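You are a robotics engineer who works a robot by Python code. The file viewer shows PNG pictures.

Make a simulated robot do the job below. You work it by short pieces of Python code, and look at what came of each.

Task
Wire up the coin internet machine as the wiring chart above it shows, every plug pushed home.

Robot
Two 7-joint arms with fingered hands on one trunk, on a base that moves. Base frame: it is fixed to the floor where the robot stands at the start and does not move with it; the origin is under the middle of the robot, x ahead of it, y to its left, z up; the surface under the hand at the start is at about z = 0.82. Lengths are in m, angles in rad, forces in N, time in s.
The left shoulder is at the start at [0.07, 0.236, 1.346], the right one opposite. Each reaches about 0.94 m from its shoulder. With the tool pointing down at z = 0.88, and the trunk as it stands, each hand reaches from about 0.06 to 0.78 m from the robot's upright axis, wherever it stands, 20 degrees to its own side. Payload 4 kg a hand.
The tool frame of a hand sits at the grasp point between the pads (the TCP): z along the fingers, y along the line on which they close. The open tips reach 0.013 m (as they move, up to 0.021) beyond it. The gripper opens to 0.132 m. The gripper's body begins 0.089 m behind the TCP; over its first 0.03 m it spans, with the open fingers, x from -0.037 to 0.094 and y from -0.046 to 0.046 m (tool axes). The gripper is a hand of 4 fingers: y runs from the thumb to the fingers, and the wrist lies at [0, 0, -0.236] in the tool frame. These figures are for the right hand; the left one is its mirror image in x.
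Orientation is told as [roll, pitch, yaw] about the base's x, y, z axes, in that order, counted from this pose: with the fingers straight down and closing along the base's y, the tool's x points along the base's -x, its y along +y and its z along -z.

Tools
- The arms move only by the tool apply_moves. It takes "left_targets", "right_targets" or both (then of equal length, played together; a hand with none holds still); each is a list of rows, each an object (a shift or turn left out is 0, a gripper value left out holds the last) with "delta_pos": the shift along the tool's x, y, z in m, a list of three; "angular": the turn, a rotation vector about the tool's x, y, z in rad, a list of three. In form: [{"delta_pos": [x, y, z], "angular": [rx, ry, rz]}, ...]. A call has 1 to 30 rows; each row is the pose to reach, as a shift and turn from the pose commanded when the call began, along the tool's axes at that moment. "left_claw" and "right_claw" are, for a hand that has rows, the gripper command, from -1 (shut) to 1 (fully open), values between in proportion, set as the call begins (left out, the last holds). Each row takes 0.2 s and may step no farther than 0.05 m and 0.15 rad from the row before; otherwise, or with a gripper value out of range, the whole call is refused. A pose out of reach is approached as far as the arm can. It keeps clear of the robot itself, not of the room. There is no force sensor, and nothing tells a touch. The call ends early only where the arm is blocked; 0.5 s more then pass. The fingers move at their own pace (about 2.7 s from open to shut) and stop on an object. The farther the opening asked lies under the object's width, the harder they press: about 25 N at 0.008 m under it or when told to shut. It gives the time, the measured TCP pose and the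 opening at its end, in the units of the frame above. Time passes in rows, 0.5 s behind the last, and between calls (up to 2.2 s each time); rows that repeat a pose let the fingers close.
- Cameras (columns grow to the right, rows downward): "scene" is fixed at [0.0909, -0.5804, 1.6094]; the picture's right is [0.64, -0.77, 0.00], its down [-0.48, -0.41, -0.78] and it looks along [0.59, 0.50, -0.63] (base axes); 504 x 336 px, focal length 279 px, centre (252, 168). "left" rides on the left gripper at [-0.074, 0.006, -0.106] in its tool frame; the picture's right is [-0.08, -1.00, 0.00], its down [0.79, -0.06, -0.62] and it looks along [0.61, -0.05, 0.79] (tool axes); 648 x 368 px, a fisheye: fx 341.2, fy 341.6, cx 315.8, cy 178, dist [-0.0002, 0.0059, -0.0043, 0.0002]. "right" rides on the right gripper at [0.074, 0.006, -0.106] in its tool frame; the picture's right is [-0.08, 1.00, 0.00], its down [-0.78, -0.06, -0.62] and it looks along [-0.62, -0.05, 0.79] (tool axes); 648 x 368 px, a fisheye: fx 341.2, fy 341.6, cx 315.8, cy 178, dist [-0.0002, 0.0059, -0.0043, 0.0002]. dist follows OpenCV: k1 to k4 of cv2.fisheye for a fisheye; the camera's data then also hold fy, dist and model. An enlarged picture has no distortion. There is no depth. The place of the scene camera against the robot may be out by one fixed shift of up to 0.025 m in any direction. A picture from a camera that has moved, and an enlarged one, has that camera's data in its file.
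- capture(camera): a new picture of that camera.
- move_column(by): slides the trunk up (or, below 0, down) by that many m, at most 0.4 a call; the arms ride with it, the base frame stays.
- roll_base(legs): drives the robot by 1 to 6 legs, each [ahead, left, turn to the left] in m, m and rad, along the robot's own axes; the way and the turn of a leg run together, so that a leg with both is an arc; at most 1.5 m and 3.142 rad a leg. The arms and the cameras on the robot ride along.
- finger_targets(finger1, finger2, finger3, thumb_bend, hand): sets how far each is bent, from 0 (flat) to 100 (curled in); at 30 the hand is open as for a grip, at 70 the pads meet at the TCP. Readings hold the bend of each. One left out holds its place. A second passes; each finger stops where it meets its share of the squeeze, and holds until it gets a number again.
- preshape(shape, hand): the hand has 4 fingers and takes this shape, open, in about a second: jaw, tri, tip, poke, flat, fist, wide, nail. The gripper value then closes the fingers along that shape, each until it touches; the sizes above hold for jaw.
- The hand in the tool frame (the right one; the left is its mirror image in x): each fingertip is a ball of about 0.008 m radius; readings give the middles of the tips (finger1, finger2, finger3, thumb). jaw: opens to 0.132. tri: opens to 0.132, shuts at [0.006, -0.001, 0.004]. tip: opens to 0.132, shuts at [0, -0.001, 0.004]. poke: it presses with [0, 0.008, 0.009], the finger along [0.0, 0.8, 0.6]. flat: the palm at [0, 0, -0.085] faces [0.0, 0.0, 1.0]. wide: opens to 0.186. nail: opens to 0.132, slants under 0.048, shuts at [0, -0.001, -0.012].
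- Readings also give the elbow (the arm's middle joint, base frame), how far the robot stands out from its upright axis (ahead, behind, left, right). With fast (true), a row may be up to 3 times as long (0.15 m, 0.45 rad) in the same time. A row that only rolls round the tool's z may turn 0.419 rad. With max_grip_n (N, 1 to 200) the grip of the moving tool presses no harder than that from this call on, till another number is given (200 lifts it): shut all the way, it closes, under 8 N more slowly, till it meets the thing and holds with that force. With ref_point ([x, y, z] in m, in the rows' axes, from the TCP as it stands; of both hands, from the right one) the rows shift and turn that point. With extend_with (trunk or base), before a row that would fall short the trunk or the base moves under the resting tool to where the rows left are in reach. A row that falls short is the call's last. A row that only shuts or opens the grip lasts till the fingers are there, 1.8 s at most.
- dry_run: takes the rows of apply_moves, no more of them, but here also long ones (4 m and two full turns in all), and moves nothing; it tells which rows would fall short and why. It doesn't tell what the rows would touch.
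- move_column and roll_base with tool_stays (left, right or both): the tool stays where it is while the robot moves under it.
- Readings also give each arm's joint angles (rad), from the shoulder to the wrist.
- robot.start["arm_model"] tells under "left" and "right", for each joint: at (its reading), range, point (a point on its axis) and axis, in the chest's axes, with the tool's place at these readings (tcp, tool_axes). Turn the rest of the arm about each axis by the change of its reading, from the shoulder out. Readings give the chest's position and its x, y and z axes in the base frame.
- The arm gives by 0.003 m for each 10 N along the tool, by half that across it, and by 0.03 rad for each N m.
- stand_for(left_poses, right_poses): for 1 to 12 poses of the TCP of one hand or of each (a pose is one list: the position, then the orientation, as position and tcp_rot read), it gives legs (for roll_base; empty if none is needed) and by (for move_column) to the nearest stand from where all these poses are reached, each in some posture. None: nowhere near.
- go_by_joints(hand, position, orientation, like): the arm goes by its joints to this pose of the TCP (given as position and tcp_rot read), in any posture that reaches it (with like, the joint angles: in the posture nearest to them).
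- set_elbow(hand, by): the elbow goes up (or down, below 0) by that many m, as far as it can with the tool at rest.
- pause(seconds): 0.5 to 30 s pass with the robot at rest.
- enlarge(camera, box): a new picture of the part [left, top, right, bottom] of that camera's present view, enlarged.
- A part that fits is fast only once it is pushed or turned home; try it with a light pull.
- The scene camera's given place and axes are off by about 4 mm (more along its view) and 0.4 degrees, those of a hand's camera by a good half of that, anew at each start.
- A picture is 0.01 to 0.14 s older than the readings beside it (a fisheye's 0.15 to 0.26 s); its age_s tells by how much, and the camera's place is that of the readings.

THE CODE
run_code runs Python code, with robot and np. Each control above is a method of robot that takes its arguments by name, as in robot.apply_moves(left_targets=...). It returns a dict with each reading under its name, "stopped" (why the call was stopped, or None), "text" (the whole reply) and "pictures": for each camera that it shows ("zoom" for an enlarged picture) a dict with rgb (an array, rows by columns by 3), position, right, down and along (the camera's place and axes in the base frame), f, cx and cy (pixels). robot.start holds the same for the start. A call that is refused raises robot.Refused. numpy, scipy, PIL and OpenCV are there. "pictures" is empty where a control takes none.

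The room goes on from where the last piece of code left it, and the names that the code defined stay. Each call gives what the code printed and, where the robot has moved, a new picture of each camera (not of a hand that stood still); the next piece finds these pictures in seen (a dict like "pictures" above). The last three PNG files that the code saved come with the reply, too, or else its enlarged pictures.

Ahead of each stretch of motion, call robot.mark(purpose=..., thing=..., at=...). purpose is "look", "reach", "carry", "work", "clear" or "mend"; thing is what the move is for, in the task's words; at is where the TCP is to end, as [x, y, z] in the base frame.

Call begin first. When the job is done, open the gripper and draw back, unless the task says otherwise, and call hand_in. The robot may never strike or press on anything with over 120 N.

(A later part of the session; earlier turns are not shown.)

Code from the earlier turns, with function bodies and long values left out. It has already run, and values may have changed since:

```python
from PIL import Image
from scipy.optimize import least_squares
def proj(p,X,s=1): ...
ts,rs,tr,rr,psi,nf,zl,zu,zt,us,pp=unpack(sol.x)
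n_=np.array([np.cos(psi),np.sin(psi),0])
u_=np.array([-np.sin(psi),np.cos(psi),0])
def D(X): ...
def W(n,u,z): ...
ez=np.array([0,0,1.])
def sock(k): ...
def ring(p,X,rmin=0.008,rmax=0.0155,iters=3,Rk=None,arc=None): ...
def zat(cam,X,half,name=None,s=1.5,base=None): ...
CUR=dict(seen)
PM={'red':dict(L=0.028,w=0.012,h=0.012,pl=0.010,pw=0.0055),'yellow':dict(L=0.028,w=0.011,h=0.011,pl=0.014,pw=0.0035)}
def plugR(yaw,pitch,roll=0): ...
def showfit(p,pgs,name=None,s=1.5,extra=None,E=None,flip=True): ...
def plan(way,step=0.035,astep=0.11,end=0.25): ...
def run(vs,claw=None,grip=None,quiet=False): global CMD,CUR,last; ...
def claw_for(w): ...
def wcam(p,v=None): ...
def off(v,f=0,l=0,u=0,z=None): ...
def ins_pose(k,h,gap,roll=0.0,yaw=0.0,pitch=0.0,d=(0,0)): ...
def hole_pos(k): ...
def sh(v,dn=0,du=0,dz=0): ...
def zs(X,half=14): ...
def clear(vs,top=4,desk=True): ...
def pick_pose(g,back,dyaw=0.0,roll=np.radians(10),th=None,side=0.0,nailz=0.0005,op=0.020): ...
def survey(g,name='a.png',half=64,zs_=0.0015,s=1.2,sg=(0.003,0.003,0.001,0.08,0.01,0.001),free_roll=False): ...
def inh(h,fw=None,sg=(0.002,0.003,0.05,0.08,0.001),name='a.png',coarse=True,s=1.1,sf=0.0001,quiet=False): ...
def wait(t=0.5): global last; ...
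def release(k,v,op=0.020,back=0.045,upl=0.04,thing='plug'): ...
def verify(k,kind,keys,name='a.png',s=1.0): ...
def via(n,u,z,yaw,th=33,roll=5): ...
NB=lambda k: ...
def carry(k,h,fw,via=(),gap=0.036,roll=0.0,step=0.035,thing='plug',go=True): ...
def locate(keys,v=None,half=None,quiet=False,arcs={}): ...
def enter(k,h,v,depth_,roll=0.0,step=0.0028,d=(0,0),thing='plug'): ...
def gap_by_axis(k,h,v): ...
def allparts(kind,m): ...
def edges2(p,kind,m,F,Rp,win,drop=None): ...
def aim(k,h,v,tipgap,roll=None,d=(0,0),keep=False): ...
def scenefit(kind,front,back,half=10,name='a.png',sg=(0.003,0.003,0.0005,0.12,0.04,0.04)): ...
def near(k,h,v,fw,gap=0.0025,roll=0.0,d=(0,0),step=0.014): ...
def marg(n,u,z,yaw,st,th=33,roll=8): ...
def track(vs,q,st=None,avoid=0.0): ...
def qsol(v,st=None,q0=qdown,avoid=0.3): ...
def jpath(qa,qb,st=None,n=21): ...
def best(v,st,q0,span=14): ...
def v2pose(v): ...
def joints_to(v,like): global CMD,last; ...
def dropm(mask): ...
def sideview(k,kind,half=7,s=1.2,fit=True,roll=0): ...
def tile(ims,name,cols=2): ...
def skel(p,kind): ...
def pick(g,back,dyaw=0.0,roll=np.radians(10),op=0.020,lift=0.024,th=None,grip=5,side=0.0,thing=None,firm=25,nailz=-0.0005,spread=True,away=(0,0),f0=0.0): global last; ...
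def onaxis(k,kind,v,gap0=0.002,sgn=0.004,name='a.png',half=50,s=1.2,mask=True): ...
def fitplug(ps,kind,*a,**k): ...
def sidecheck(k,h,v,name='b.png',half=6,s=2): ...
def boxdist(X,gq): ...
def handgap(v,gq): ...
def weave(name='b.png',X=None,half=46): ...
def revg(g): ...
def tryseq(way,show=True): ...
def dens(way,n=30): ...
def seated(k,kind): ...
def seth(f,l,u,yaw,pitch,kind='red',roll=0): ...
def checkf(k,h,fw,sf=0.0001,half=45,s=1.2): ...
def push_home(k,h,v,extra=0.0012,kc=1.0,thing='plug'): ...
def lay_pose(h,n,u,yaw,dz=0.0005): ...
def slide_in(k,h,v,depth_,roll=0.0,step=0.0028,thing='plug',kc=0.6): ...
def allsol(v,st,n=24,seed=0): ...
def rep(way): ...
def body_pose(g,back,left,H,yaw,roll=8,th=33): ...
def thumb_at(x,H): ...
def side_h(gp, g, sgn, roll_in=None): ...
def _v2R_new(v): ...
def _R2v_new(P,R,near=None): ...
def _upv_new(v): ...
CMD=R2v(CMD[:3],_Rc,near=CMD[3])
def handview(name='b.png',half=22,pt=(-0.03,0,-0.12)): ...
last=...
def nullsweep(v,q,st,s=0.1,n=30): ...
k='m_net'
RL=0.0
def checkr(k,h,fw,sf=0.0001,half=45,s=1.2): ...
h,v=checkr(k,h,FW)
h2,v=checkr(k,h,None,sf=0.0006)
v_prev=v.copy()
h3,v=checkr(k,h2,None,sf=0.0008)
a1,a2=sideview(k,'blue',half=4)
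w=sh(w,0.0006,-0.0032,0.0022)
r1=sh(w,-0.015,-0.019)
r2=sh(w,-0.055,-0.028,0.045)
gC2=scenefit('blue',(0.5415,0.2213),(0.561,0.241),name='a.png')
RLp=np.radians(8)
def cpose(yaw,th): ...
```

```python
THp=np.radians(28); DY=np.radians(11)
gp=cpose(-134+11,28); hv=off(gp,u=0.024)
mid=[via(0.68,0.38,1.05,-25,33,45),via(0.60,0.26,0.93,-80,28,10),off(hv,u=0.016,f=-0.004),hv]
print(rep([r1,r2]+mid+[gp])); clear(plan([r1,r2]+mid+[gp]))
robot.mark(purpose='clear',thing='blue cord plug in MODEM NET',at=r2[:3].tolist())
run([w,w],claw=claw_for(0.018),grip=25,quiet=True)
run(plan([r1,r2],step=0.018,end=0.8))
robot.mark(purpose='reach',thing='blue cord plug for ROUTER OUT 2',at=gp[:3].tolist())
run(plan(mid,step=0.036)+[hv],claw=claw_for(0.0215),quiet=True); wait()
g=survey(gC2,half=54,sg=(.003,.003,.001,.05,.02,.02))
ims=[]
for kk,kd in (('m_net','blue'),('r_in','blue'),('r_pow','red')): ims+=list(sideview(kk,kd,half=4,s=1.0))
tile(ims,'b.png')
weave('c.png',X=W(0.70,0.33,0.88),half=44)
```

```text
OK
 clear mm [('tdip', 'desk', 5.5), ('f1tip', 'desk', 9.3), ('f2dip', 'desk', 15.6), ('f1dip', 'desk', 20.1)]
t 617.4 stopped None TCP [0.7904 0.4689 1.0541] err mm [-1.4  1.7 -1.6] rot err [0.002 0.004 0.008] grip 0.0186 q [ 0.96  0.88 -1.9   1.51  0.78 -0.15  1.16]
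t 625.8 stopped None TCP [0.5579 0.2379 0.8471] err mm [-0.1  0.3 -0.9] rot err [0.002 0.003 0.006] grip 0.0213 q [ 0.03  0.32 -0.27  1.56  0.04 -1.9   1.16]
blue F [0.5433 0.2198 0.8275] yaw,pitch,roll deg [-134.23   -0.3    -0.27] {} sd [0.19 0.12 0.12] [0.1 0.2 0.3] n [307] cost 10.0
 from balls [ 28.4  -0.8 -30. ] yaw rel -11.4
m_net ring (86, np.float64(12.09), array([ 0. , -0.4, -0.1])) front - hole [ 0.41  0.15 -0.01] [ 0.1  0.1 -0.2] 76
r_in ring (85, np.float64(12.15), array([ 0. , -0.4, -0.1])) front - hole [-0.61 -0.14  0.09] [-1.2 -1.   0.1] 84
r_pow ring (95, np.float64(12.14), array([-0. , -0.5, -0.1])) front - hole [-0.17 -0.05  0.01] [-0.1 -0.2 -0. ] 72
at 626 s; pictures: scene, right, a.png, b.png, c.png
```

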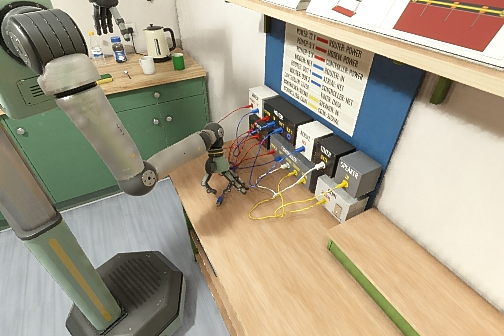

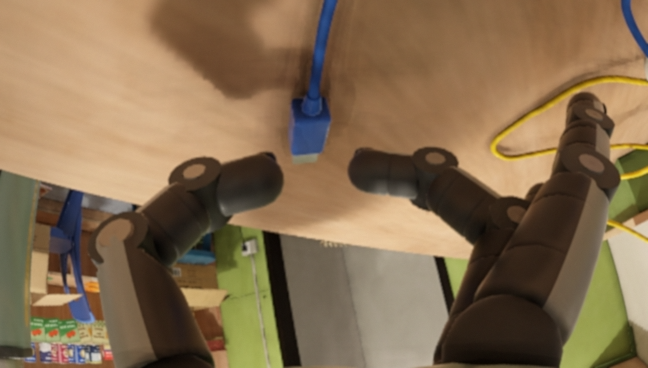

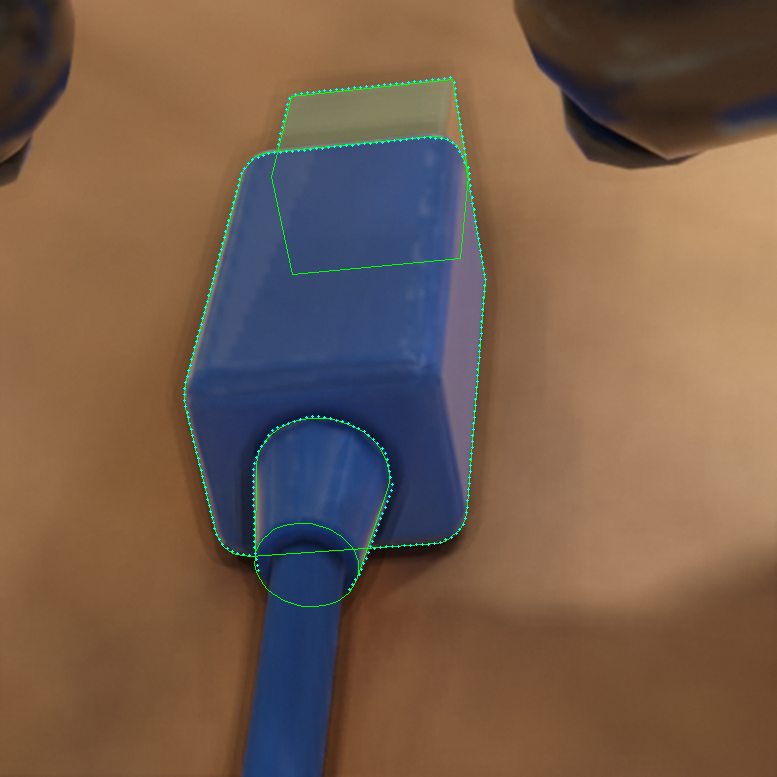

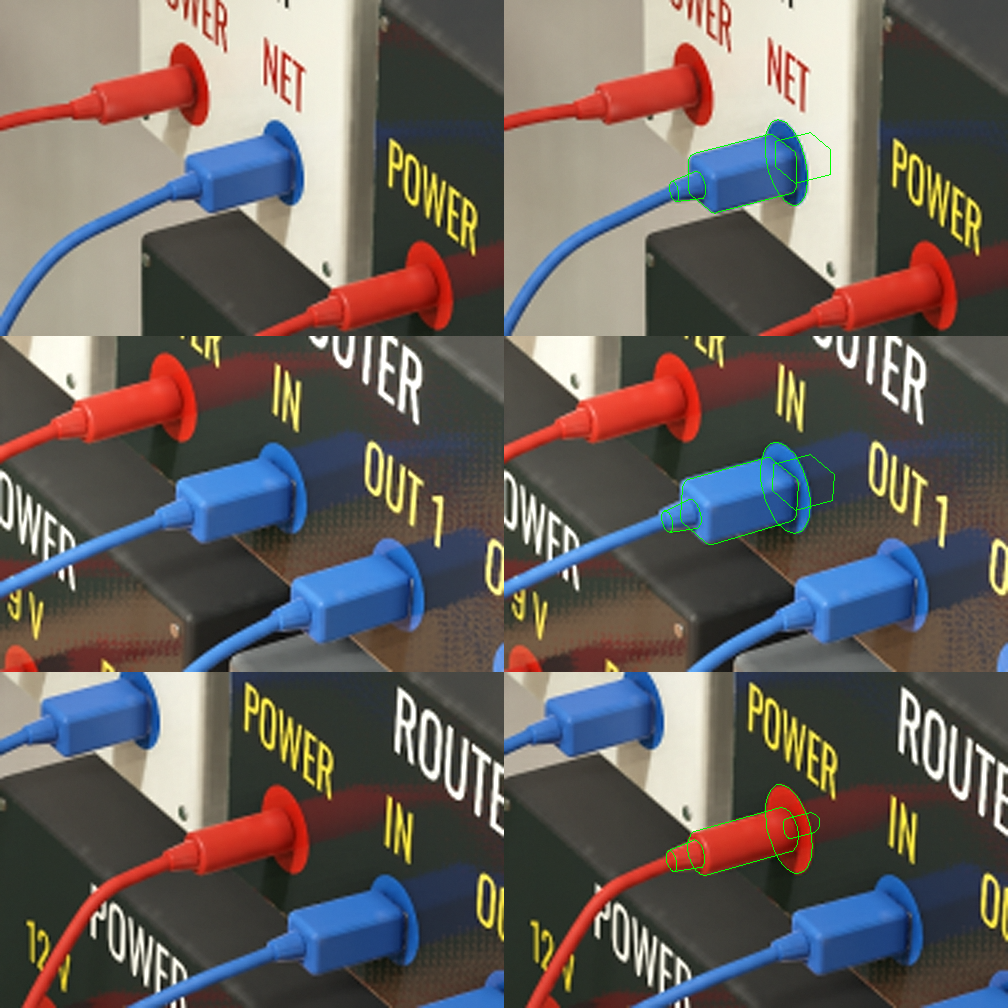

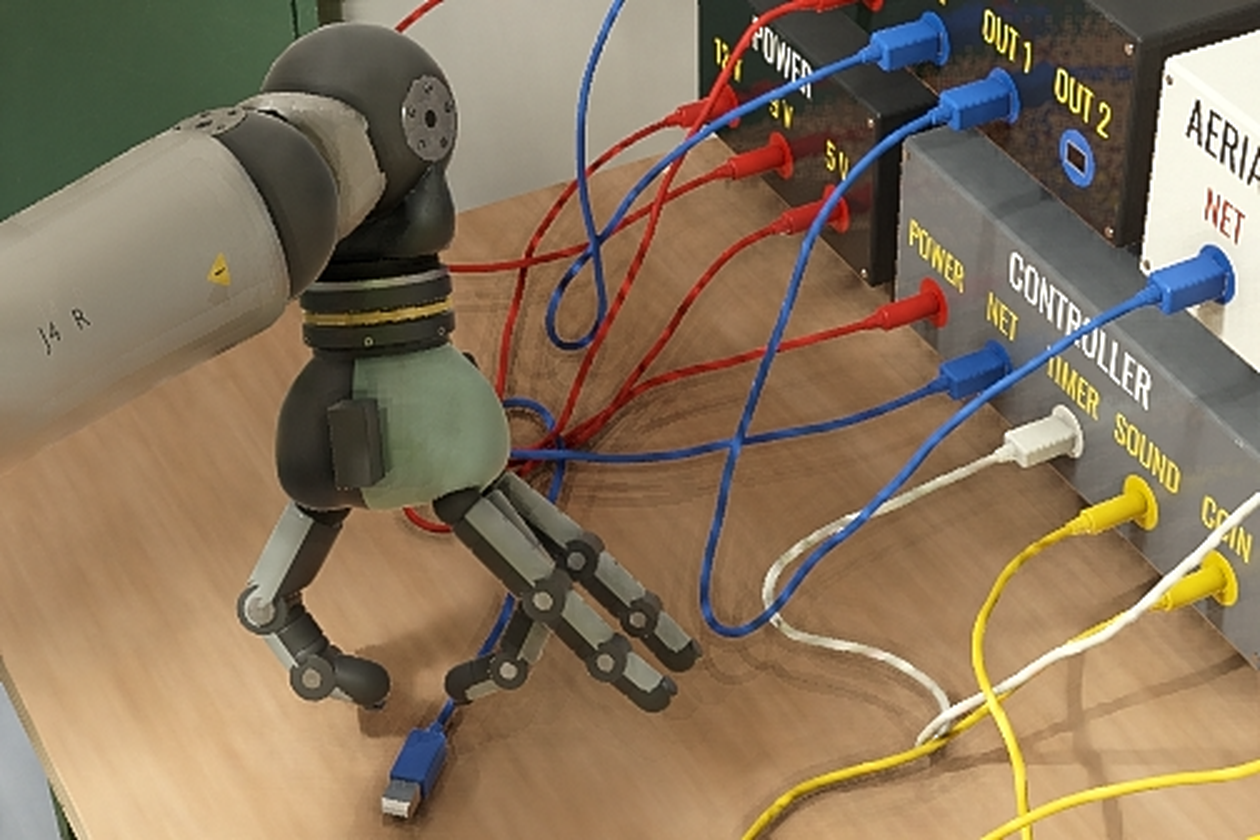

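```python
h=pick(g,0.0275,DY,roll=RLp,op=0.0215,th=THp,nailz=0.0004,thing='blue cord plug to ROUTER OUT 2',lift=0.02,away=(0.003,-0.003))
h=inh(h,None,sg=(.002,.003,.1,.12,.1),sf=.002)
k='out2'; hm=ins_pose(k,h,0.0); print(np.degrees(hm[3:]-[psi,0,0]),handgap(hm,seated('out1','blue'))['f2tip'],handgap(hm,seated('aerial','blue'))['tdip']); clear([hm])
```

```text
clear mm [('tdip', 'desk', 5.5), ('f1tip', 'desk', 9.3), ('f2dip', 'desk', 15.6)]
 down err [ 0.8 -0.1 -2. ] shut err [ 1.2  0.2 -1.7] grip 0.0119 [12.0, 73.0, 21.0, 56.0]
 firm 0.0074 [[0.0001, 0.0117, -0.0106], [0.0004, -0.0134, -0.0115]]
t 632.4 stopped None TCP [0.5633 0.2334 0.8502] err mm [ 0.9  0.5 -0.9] rot err [0.    0.002 0.004] grip 0.1053 q [ 0.03  0.32 -0.26  1.56  0.04 -1.91  1.15]
[[0.0237, 0.1043, -0.0127], [0.0001, 0.0117, -0.0106], [-0.0228, 0.1032, -0.013], [0.0004, -0.0134, -0.0115]] [0.0, 73.0, 1.0, 89.0]
 in hand from balls (fwd,left,up) mm [32.24 -1.45 -5.8 ] yaw,pitch,roll [-3.89  3.78 -5.71] n 193
[ 4.2504 29.6383  5.9603] 9.4 28.6
 clear mm [('f3tip', 'ROUTER', 10.3), ('f3dip', 'ROUTER', 15.1), ('ttip', 'ROUTER', 21.5), ('tdip', 'ROUTER', 22.8)]
at 632 s; pictures: scene, right, a.png
```

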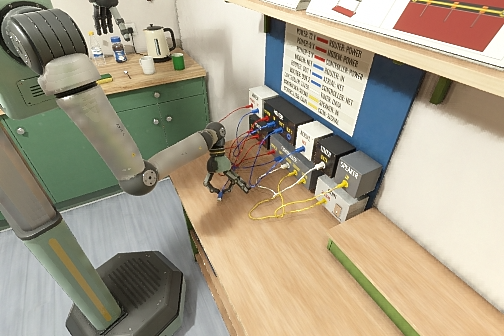

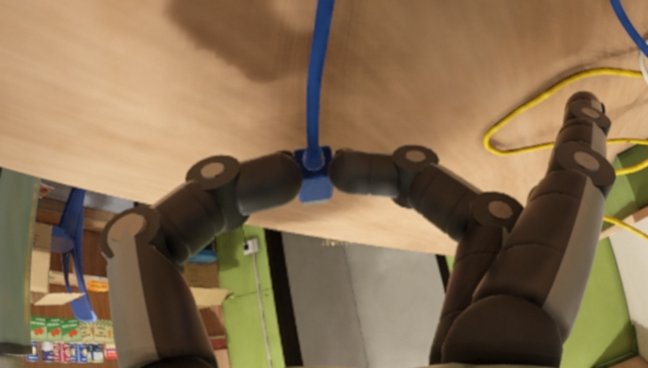

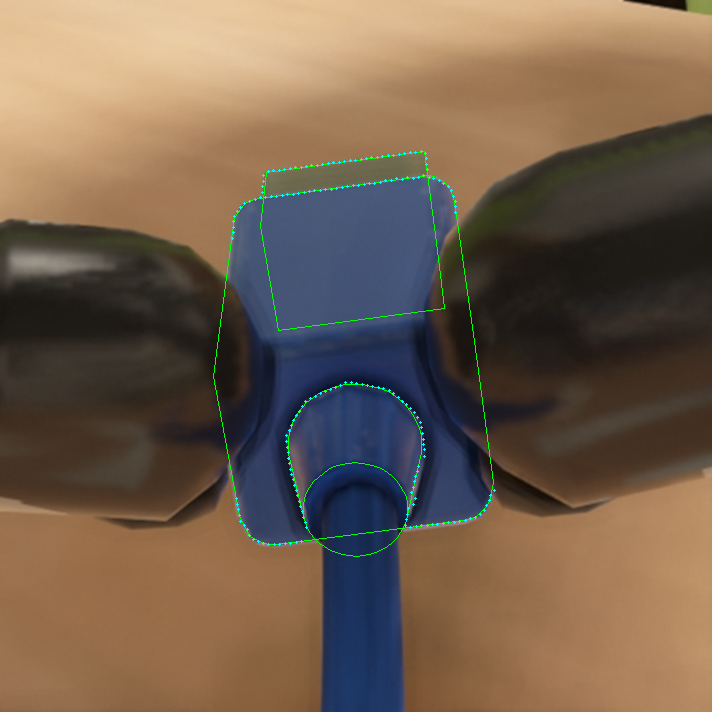

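```python
RL=0.0; so=ins_pose(k,h,0.03)
for vc in ([via(0.575,0.215,0.885,-82,28,8),via(0.62,0.21,0.97,-30,29,7),via(0.69,0.24,1.035,0,30,6),via(0.76,0.25,1.025,4,30,6)],
           [via(0.58,0.19,0.875,-75,28,8),via(0.63,0.17,0.95,-15,29,7),via(0.70,0.22,1.03,10,30,6),via(0.765,0.248,1.022,5,30,6)]):
    r_=rep(vc+[so,ins_pose(k,h,-0.008)]); print(r_)
    if r_=='OK':
        h,v=carry(k,h,None,via=vc,gap=0.03,roll=RL,step=0.026,thing='blue cord plug to ROUTER OUT 2'); sidecheck(k,h,v)
        print(D(np.array(last['right_elbow']))); weave('c.png',X=W(0.72,0.33,0.90),half=44); break
```

```text
OK
 clear mm [('tdip', 'desk', 34.1), ('f1tip', 'desk', 37.9), ('f3tip', 'ROUTER', 40.3)]
t 639.7 stopped None TCP [0.8111 0.2521 1.0057] err mm [-0.9  1.4 -0.3] rot err [-0.002  0.002  0.003] grip 0.105 q [ 0.32 -0.03  0.54  1.65 -0.2  -1.43 -1.6 ]
 in hand from balls (fwd,left,up) mm [30.42 -0.97 -5.71] yaw,pitch,roll [-3.54  2.38 -4.61] n 186
 rings [('c_coin', 102, 12.17), ('c_sound', 101, 12.17), ('c_timer', 89, 12.19), ('c_net', 89, 12.17), ('c_pow', 79, 12.14), ('p5', 100, 12.2), ('out2', 80, 12.15), ('out1', 40, 11.94), ('r_in', 56, 12.22)] cost 0.8 true - CMD [-0.16  1.38 -0.28]
 tip - hole (n,u,z) mm [-20.7    1.71  -0.33] yaw,pitch,roll [ 0.57 -1.39  0.98]
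 f3 front - face mm [ -42.   353.1 1038.6]
[0.3496 0.2706 1.1181]
at 640 s; pictures: scene, right, a.png, b.png, c.png
```

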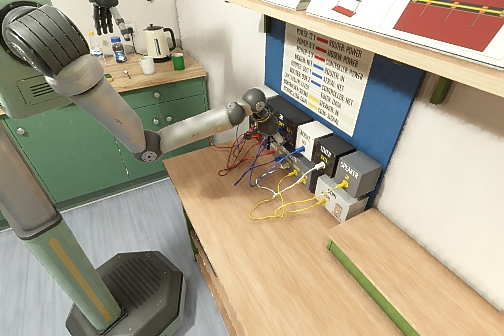

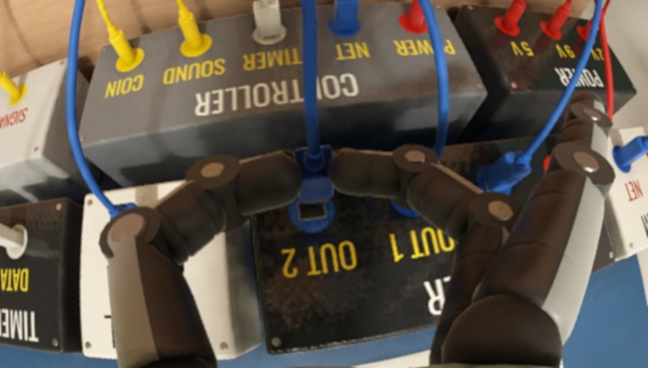

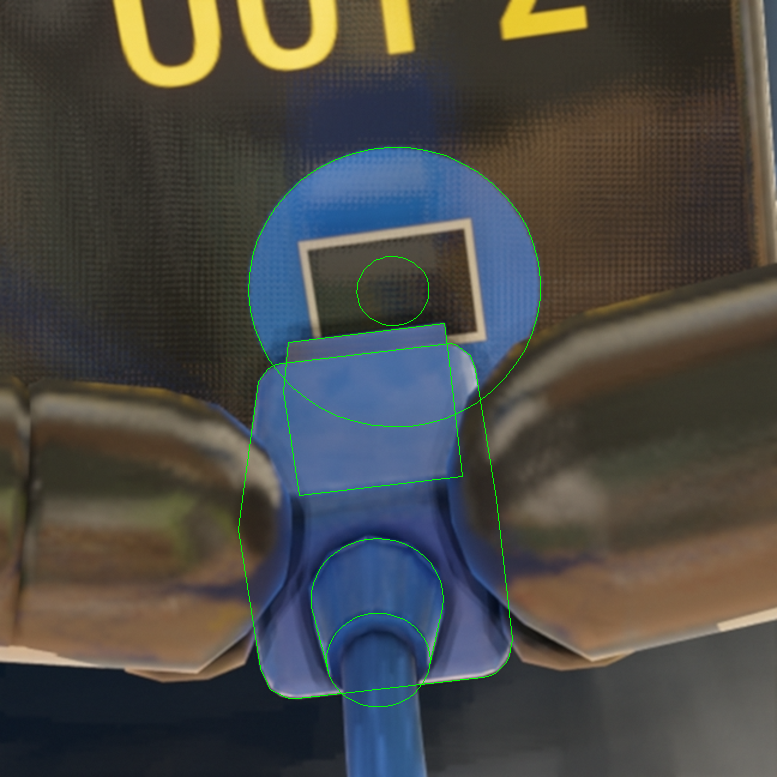

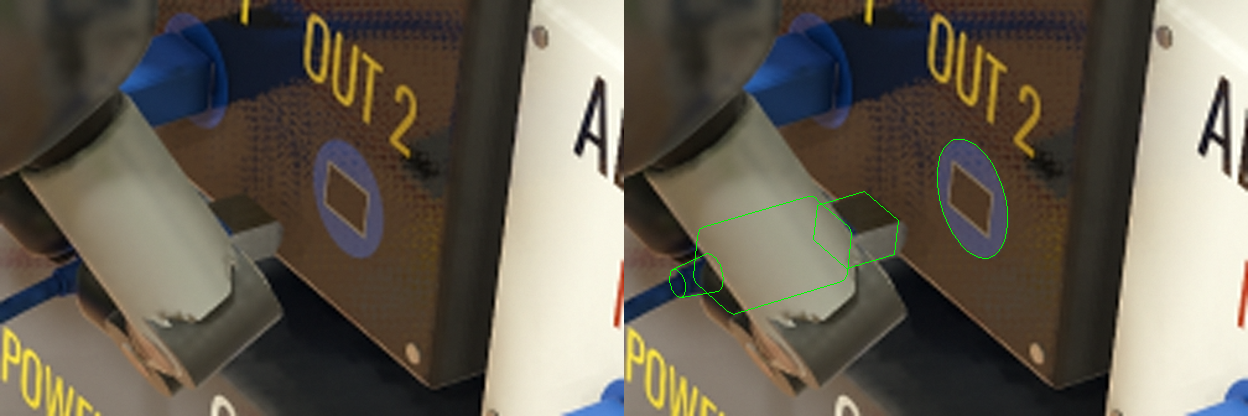

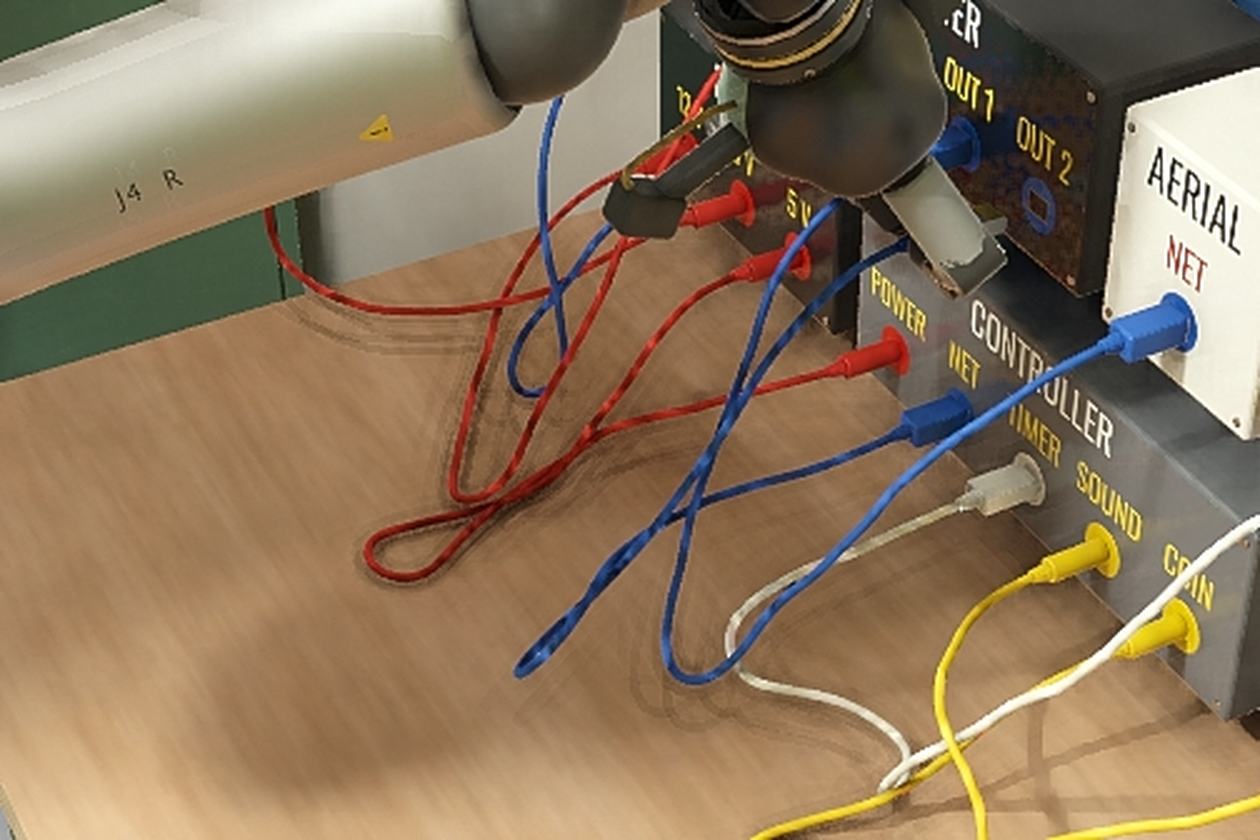

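```python
FW=0.0312
h=inh(h,FW,name=None,sg=(.001,.001,.04,.04,.03),coarse=False)
a=aim(k,h,v,0.002,roll=RL,d=(0,0.0001)); run(plan([a],step=0.012),quiet=True); wait()
h,v=checkr(k,h,FW); sidecheck(k,h,v,half=5)
```

```text
in hand from balls (fwd,left,up) mm [31.17 -1.02 -5.93] yaw,pitch,roll [-3.62  2.68 -4.57] n 184
t 641.4 stopped None TCP [0.8305 0.25   1.0035] err mm [ 0.4  0.8 -2.4] rot err [0.005 0.001 0.003] grip 0.105 q [ 0.34  0.01  0.51  1.6  -0.18 -1.39 -1.58]
 in hand from balls (fwd,left,up) mm [31.19 -1.04 -5.98] yaw,pitch,roll [-3.61  2.76 -4.78] n 186
 rings [('c_coin', 102, 12.05), ('c_sound', 101, 12.04), ('c_timer', 89, 12.07), ('c_net', 90, 12.06), ('p5', 100, 12.09), ('out2', 75, 11.96), ('r_in', 87, 12.09)] cost 1.94 true - CMD [-0.26  1.34 -0.39]
 tip - hole (n,u,z) mm [-2.07 -0.08 -0.15] yaw,pitch,roll [-0.04 -0.07  0.11]
at 641 s; pictures: scene, right, a.png, b.png
```

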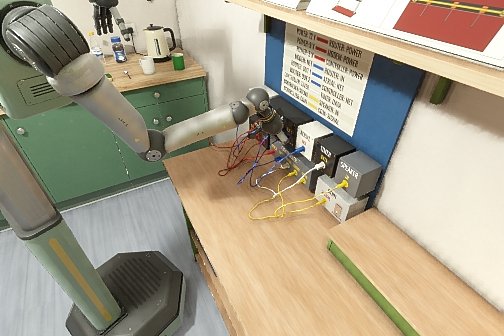

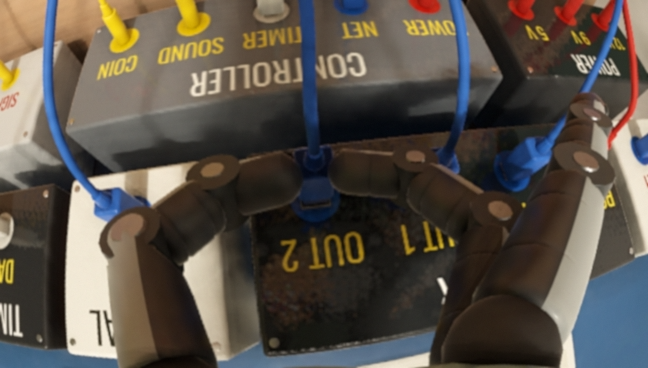

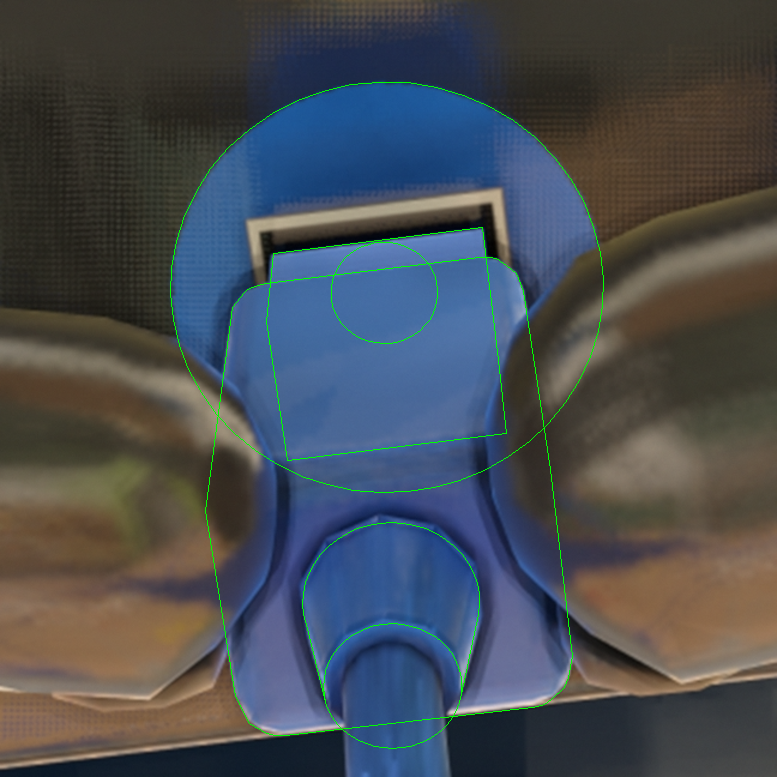

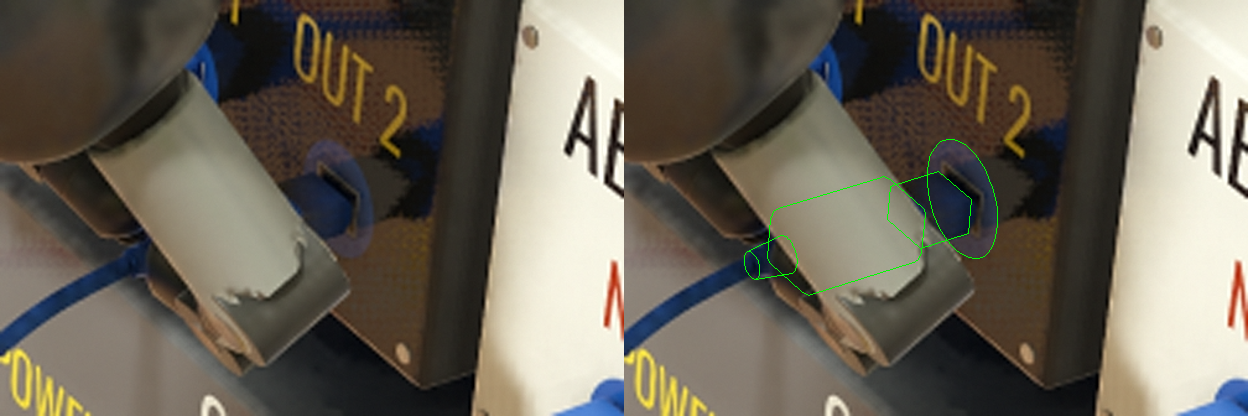

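```python
enter(k,h,v,0.0095,roll=RL,thing='blue cord plug into ROUTER OUT 2',d=(0,0.0001))
h2,v=checkr(k,h,None,sf=0.0006); sidecheck(k,h2,v,half=5)
```

```text
t 643.3 stopped None TCP [0.8385 0.2491 1.0054] err mm [-3.2 -0.1 -0.7] rot err [-0.001 -0.003 -0.001] grip 0.105 q [ 0.36  0.02  0.49  1.56 -0.13 -1.37 -1.62]
 in hand from balls (fwd,left,up) mm [30.65 -0.96 -5.58] yaw,pitch,roll [-3.61  2.86 -4.73] n 168
 rings [('c_coin', 102, 12.07), ('c_sound', 101, 12.06), ('out2', 65, 12.02), ('r_in', 89, 12.1)] cost 0.86 true - CMD [-3.45  1.31 -0.88]
 tip - hole (n,u,z) mm [ 5.77 -0.04  0.25] yaw,pitch,roll [-0.05  0.39 -0.09]
at 643 s; pictures: scene, right, a.png, b.png
```

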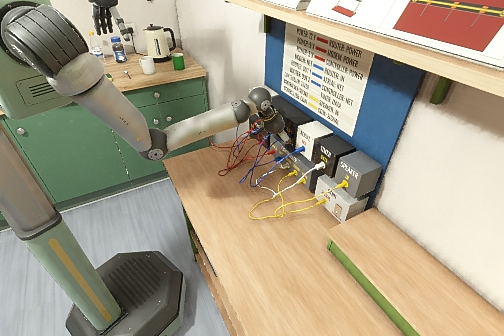

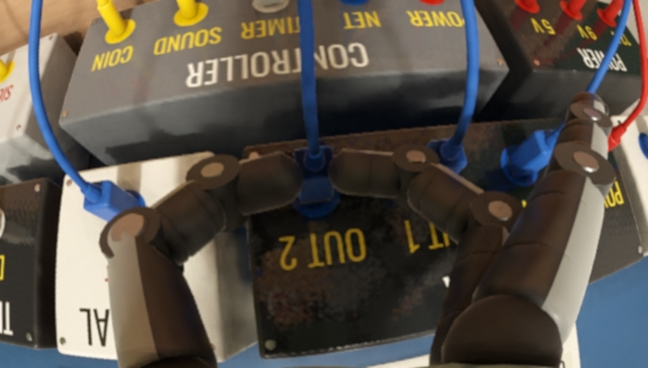

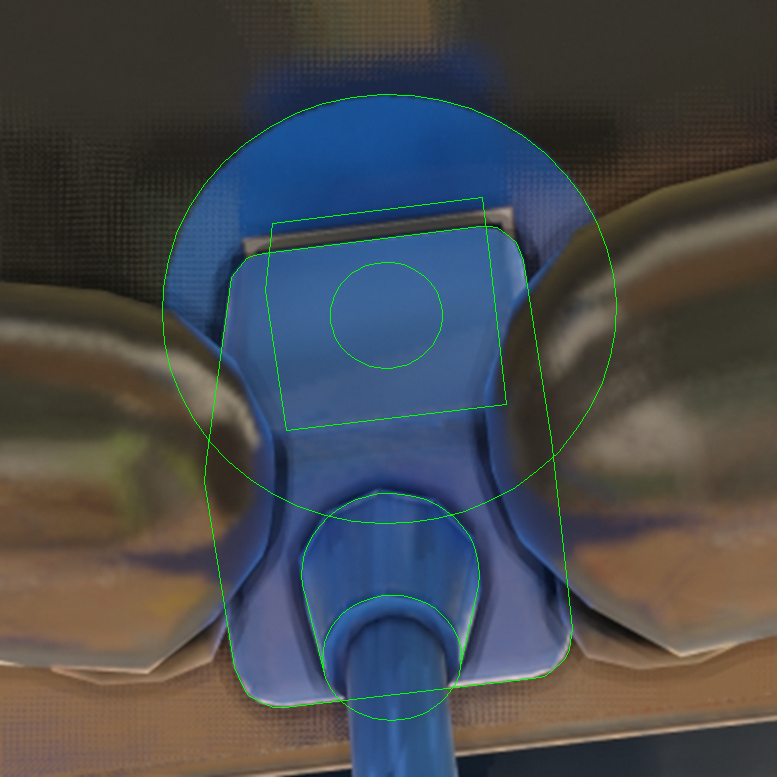

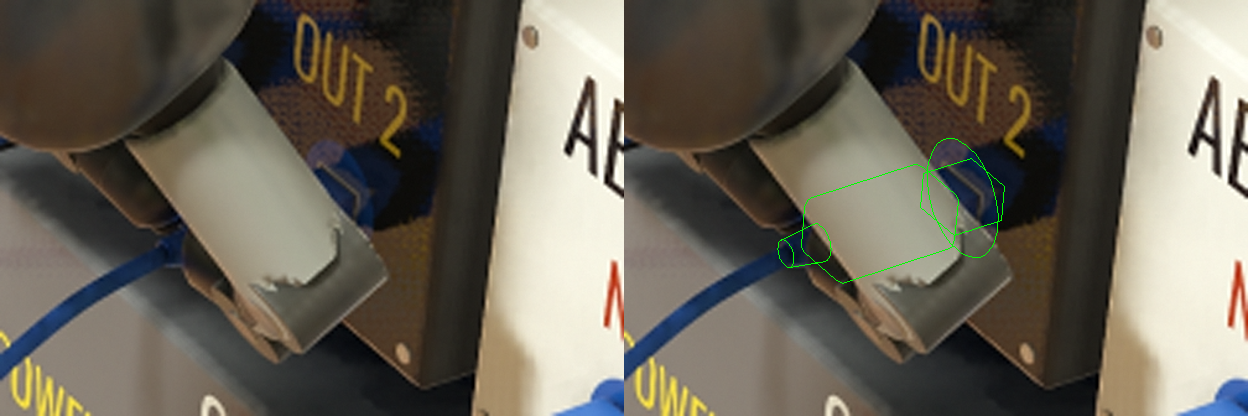

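```python
v_prev=v.copy()
push_home(k,h2,v,extra=0.0025,thing='blue cord plug home in ROUTER OUT 2')
h3,v=checkr(k,h2,None,sf=0.0008); print(np.array(gap_by_axis(k,h3,v))*1000,'hand moved',D(v[:3]-v_prev[:3])*1000)
```

```text
t 645.3 stopped None TCP [0.8448 0.2504 1.0054] err mm [-4.8  1.2 -0.9] rot err [0.002 0.006 0.002] grip 0.1049 q [ 0.38  0.04  0.48  1.52 -0.12 -1.37 -1.61]
 in hand from balls (fwd,left,up) mm [29.63 -0.78 -5.64] yaw,pitch,roll [-3.61  2.34 -4.7 ] n 189
 rings [('c_coin', 102, 12.04), ('c_sound', 101, 12.03), ('aerial', 40, 11.94), ('out2', 53, 12.2), ('r_in', 88, 12.1)] cost 0.68 true - CMD [-5.64  1.34 -0.56]
 tip - hole (n,u,z) mm [10.6   0.12  0.36] yaw,pitch,roll [ 0.04 -0.61 -0.19]
[-0.7899  0.6999] hand moved [5.8362 0.005  0.5193]
at 645 s; pictures: scene, right, a.png
```

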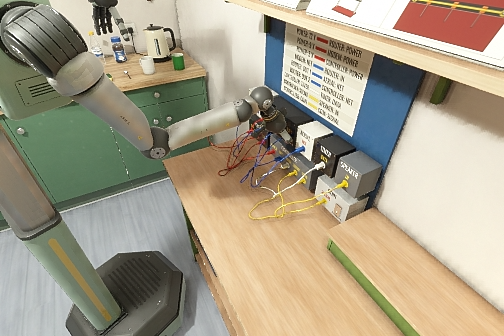

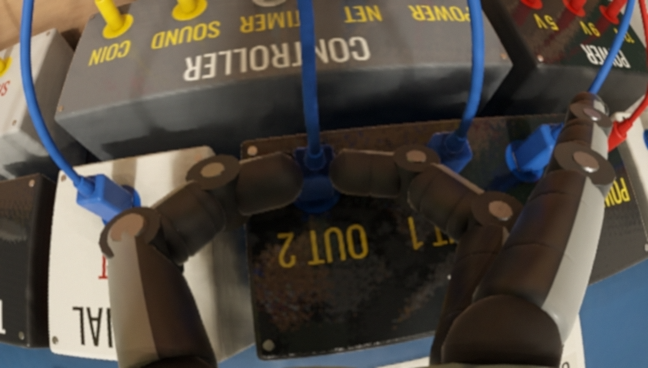

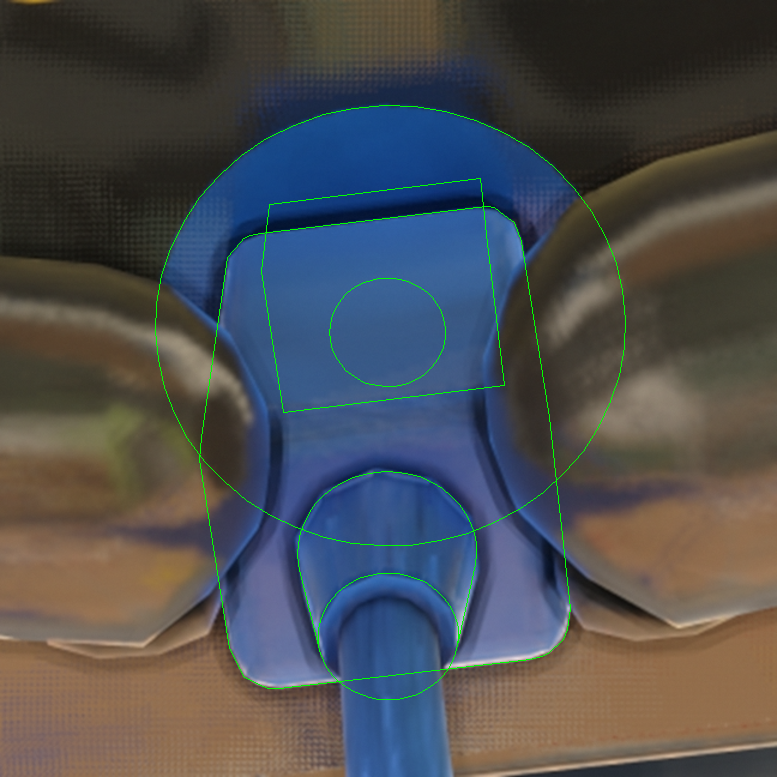

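```python
release(k,v,0.019,thing='blue cord plug in ROUTER OUT 2')
out_=via(0.60,0.22,1.10,8,25,4)
print(rep([sh(CMD,-0.06,0,0.03),out_]))
KIND=dict(p5='red',p9='red',p12='red',c_pow='red',r_pow='red',m_pow='red',c_net='blue',out2='blue',out1='blue',aerial='blue',r_in='blue',m_net='blue',c_timer='white',timer='white',c_sound='yellow',spk='yellow',c_coin='yellow',coin='yellow')
wait()
ims=[verify(kk,KIND[kk],NB('out2'),name=None,s=0.62) for kk in ('out2','out1','r_in','aerial','c_net','c_timer')]
tile(ims,'a.png',cols=3)
```

```text
t 647.7 stopped None TCP [0.8018 0.248  1.0463] err mm [0.6 1.  0.5] rot err [0.    0.001 0.   ] grip 0.0197 q [ 0.31 -0.03  0.52  1.77 -0.16 -1.52 -1.61]
OK
t 648.2 stopped None TCP [0.802 0.248 1.046] err mm [0.8 1.1 0.2] rot err [0.    0.001 0.   ] grip 0.0197 q [ 0.31 -0.03  0.52  1.77 -0.16 -1.52 -1.61]
out2 front - hole mm [-0.89  0.09  0.6 ] [-0.1  0.3 -0.3]
out1 front - hole mm [-1.01 -0.38  0.58] [-0.1  0.1 -0.4]
r_in front - hole mm [-1.44 -0.55  0.63] [-1.7 -0.1 -0.2]
aerial front - hole mm [-0.04  0.13 -0.02] [-0.1  0.1 -0. ]
c_net front - hole mm [-0.02 -0.04 -0.09] [ 0.2 -0.5  0.4]
c_timer front - hole mm [0.91 0.16 0.15] [ 0.1 -0.5  0.1]
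at 648 s; pictures: scene, right, a.png
```

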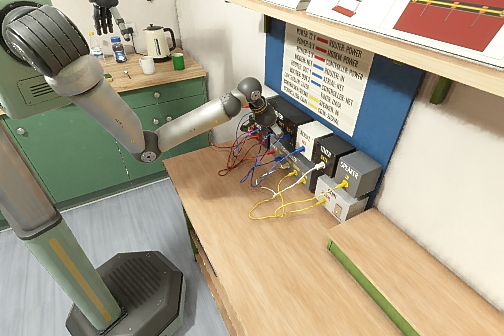

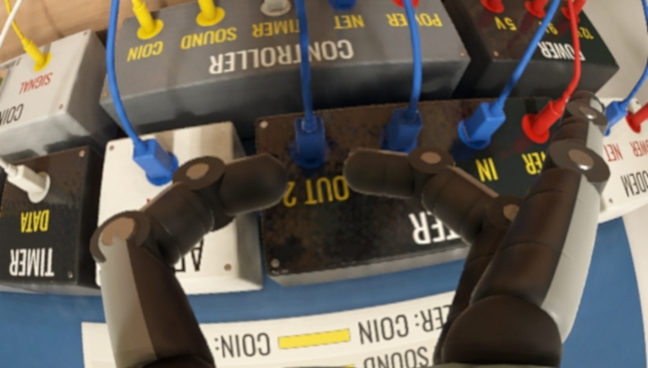

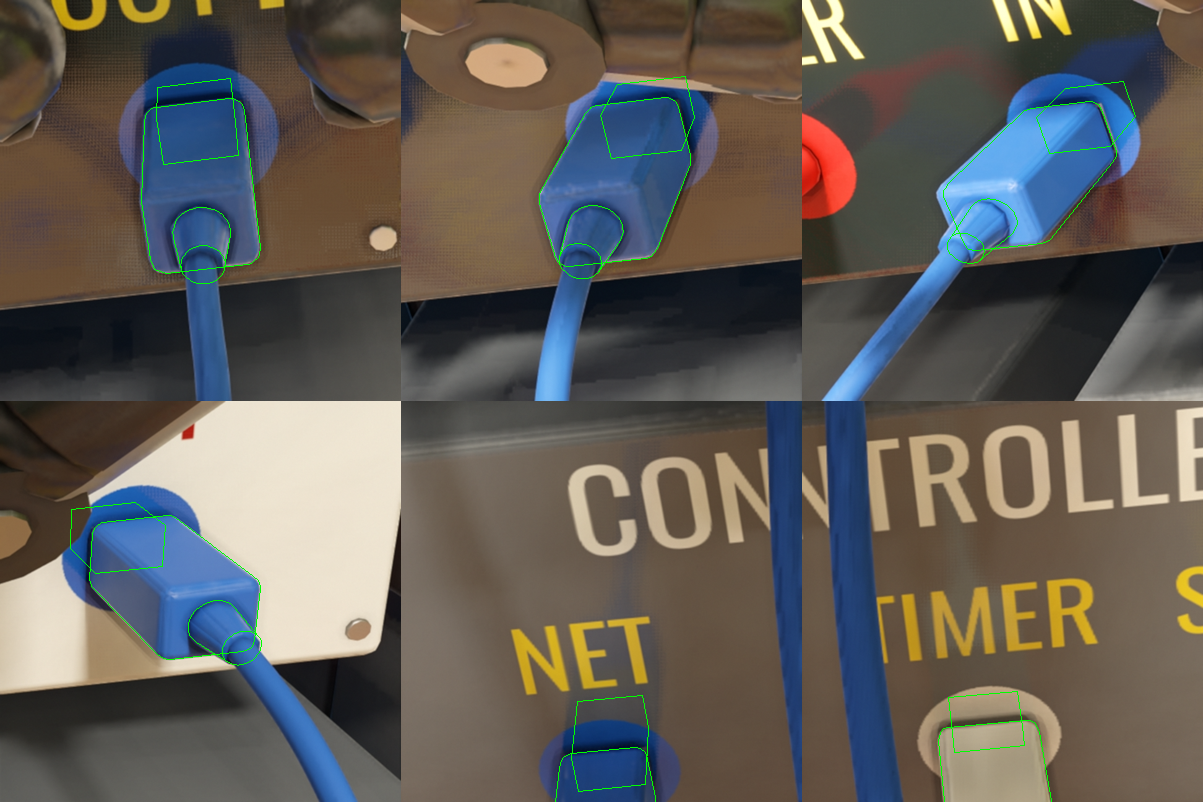

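```python
vloc=locate(NB('out2'),quiet=True)
def handside(k,kind,v=None,s=0.9,half=None):
    v=vloc if v is None else v; base=wcam(CUR['right'],v); dist=np.linalg.norm(base['position']-sock(k))
    p=wcam(zat('right',sock(k)-n_*0.014,half or int(np.clip(341*0.027/dist,24,64)),base=base),v)
    o=ring(p,sock(k),0.008,0.0165); q=dict(p)
    if o and o[2]>45: q['position']=np.array(p['position'])-(o[0]-sock(k))
    return q,o
def joint(k,kind,use=(1,1)):
    ps=[]; inf=[]
    if use[0]:
        q,o=handside(k,kind); ps.append(q); inf.append(None if not o else (o[2],round(float(o[1])*1e3,2)))
    if use[1]:
        p=zs(sock(k)-n_*0.010,4); o=ring(p,sock(k),0.008,0.0165); q=dict(p); q['position']=np.array(p['position'])-(o[0]-sock(k)); ps.append(q); inf.append((o[2],round(float(o[1])*1e3,2)))
    rect=kind in('blue','white'); m=dict(PM[kind]); pr=np.array([0.002,0.00015,0.00015,0.03,0.03,0.02 if rect else 0.001]); x=np.zeros(6)
    FF=lambda x:(hole_pos(k)+n_*x[0]+u_*x[1]+ez*x[2],plugR(psi+x[3],x[4],x[5]))
    for win in (10,6,4):
        ED=[edges2(p,kind,m,*FF(x),win,None) for p in ps]
        def f(x):
            F,R=FF(x); Vw=np.vstack(allparts(kind,m))@R.T+F; out=[]
            for p,(a,b,t,nr,E,w) in zip(ps,ED):
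                uvs=proj(p,Vw); r=((uvs[a]*(1-t)+uvs[b]*t-E)*nr).sum(1)/max(1,win/4); out.append(np.sign(r)*np.sqrt(np.log1p(r**2))*0.5*w)
            return np.concatenate(out+[x/pr])
        x=least_squares(f,x,x_scale=[0.001]*3+[0.03]*3).x
    print(k,inf,'front-hole',(x[:3]*1e3).round(2),'ang',np.degrees(x[3:]).round(1),[len(e[0]) for e in ED])
    F,R=FF(x); return [showfit(p,[dict(kind=kind,F=F,R=R,m=m)],None,0.9,flip=(i==0 and use[0]==1)) for i,p in enumerate(ps)]
for kk in ('r_in','aerial','out1','r_pow','timer'):
    for use in ((1,0),(0,1)):
        try: im=joint(kk,KIND[kk],use)
        except Exception as e_: print(kk,use,'x',e_)
q,o=handside('r_in','blue',half=30); Image.fromarray(q['rgb'][::-1,::-1]).resize((1100,1100),Image.LANCZOS).save('a.png')
q,o=handside('aerial','blue',half=30); Image.fromarray(q['rgb'][::-1,::-1]).resize((900,900),Image.LANCZOS).save('b.png')
```

```text
r_in [(85, 12.13)] front-hole [-0.6  -0.07  0.23] ang [-2.1  0.2  0.2] [244]
r_in [(35, 13.07)] front-hole [0.52 0.   0.01] ang [-0.9 -0.3  0. ] [48]
aerial [(67, 12.05)] front-hole [ 0.05  0.09 -0.  ] ang [0.1 0.3 0. ] [233]
aerial [(88, 12.04)] front-hole [-0.35 -0.   -0.01] ang [ 0.3  0.  -0.2] [94]
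out1 [(37, 10.32)] front-hole [-0.25 -0.15  0.24] ang [-0.3  0.4 -0.6] [257]
out1 [(56, 12.08)] front-hole [-1.74 -0.   -0.01] ang [-0.3  0.5  0.1] [41]
r_pow [(100, 12.16)] front-hole [ 0.42 -0.07  0.06] ang [-1.6  0.9  0. ] [201]
r_pow [(41, 12.8)] front-hole [ 0.  0. -0.] ang [0. 0. 0.] [0]
timer [(92, 12.11)] front-hole [-0.09  0.07  0.  ] ang [ 0.   0.6 -0.7] [241]
timer [(89, 12.08)] front-hole [-0.38 -0.    0.  ] ang [ 0.5 -0.1  0.8] [109]
at 648 s; pictures: a.png, b.png
```

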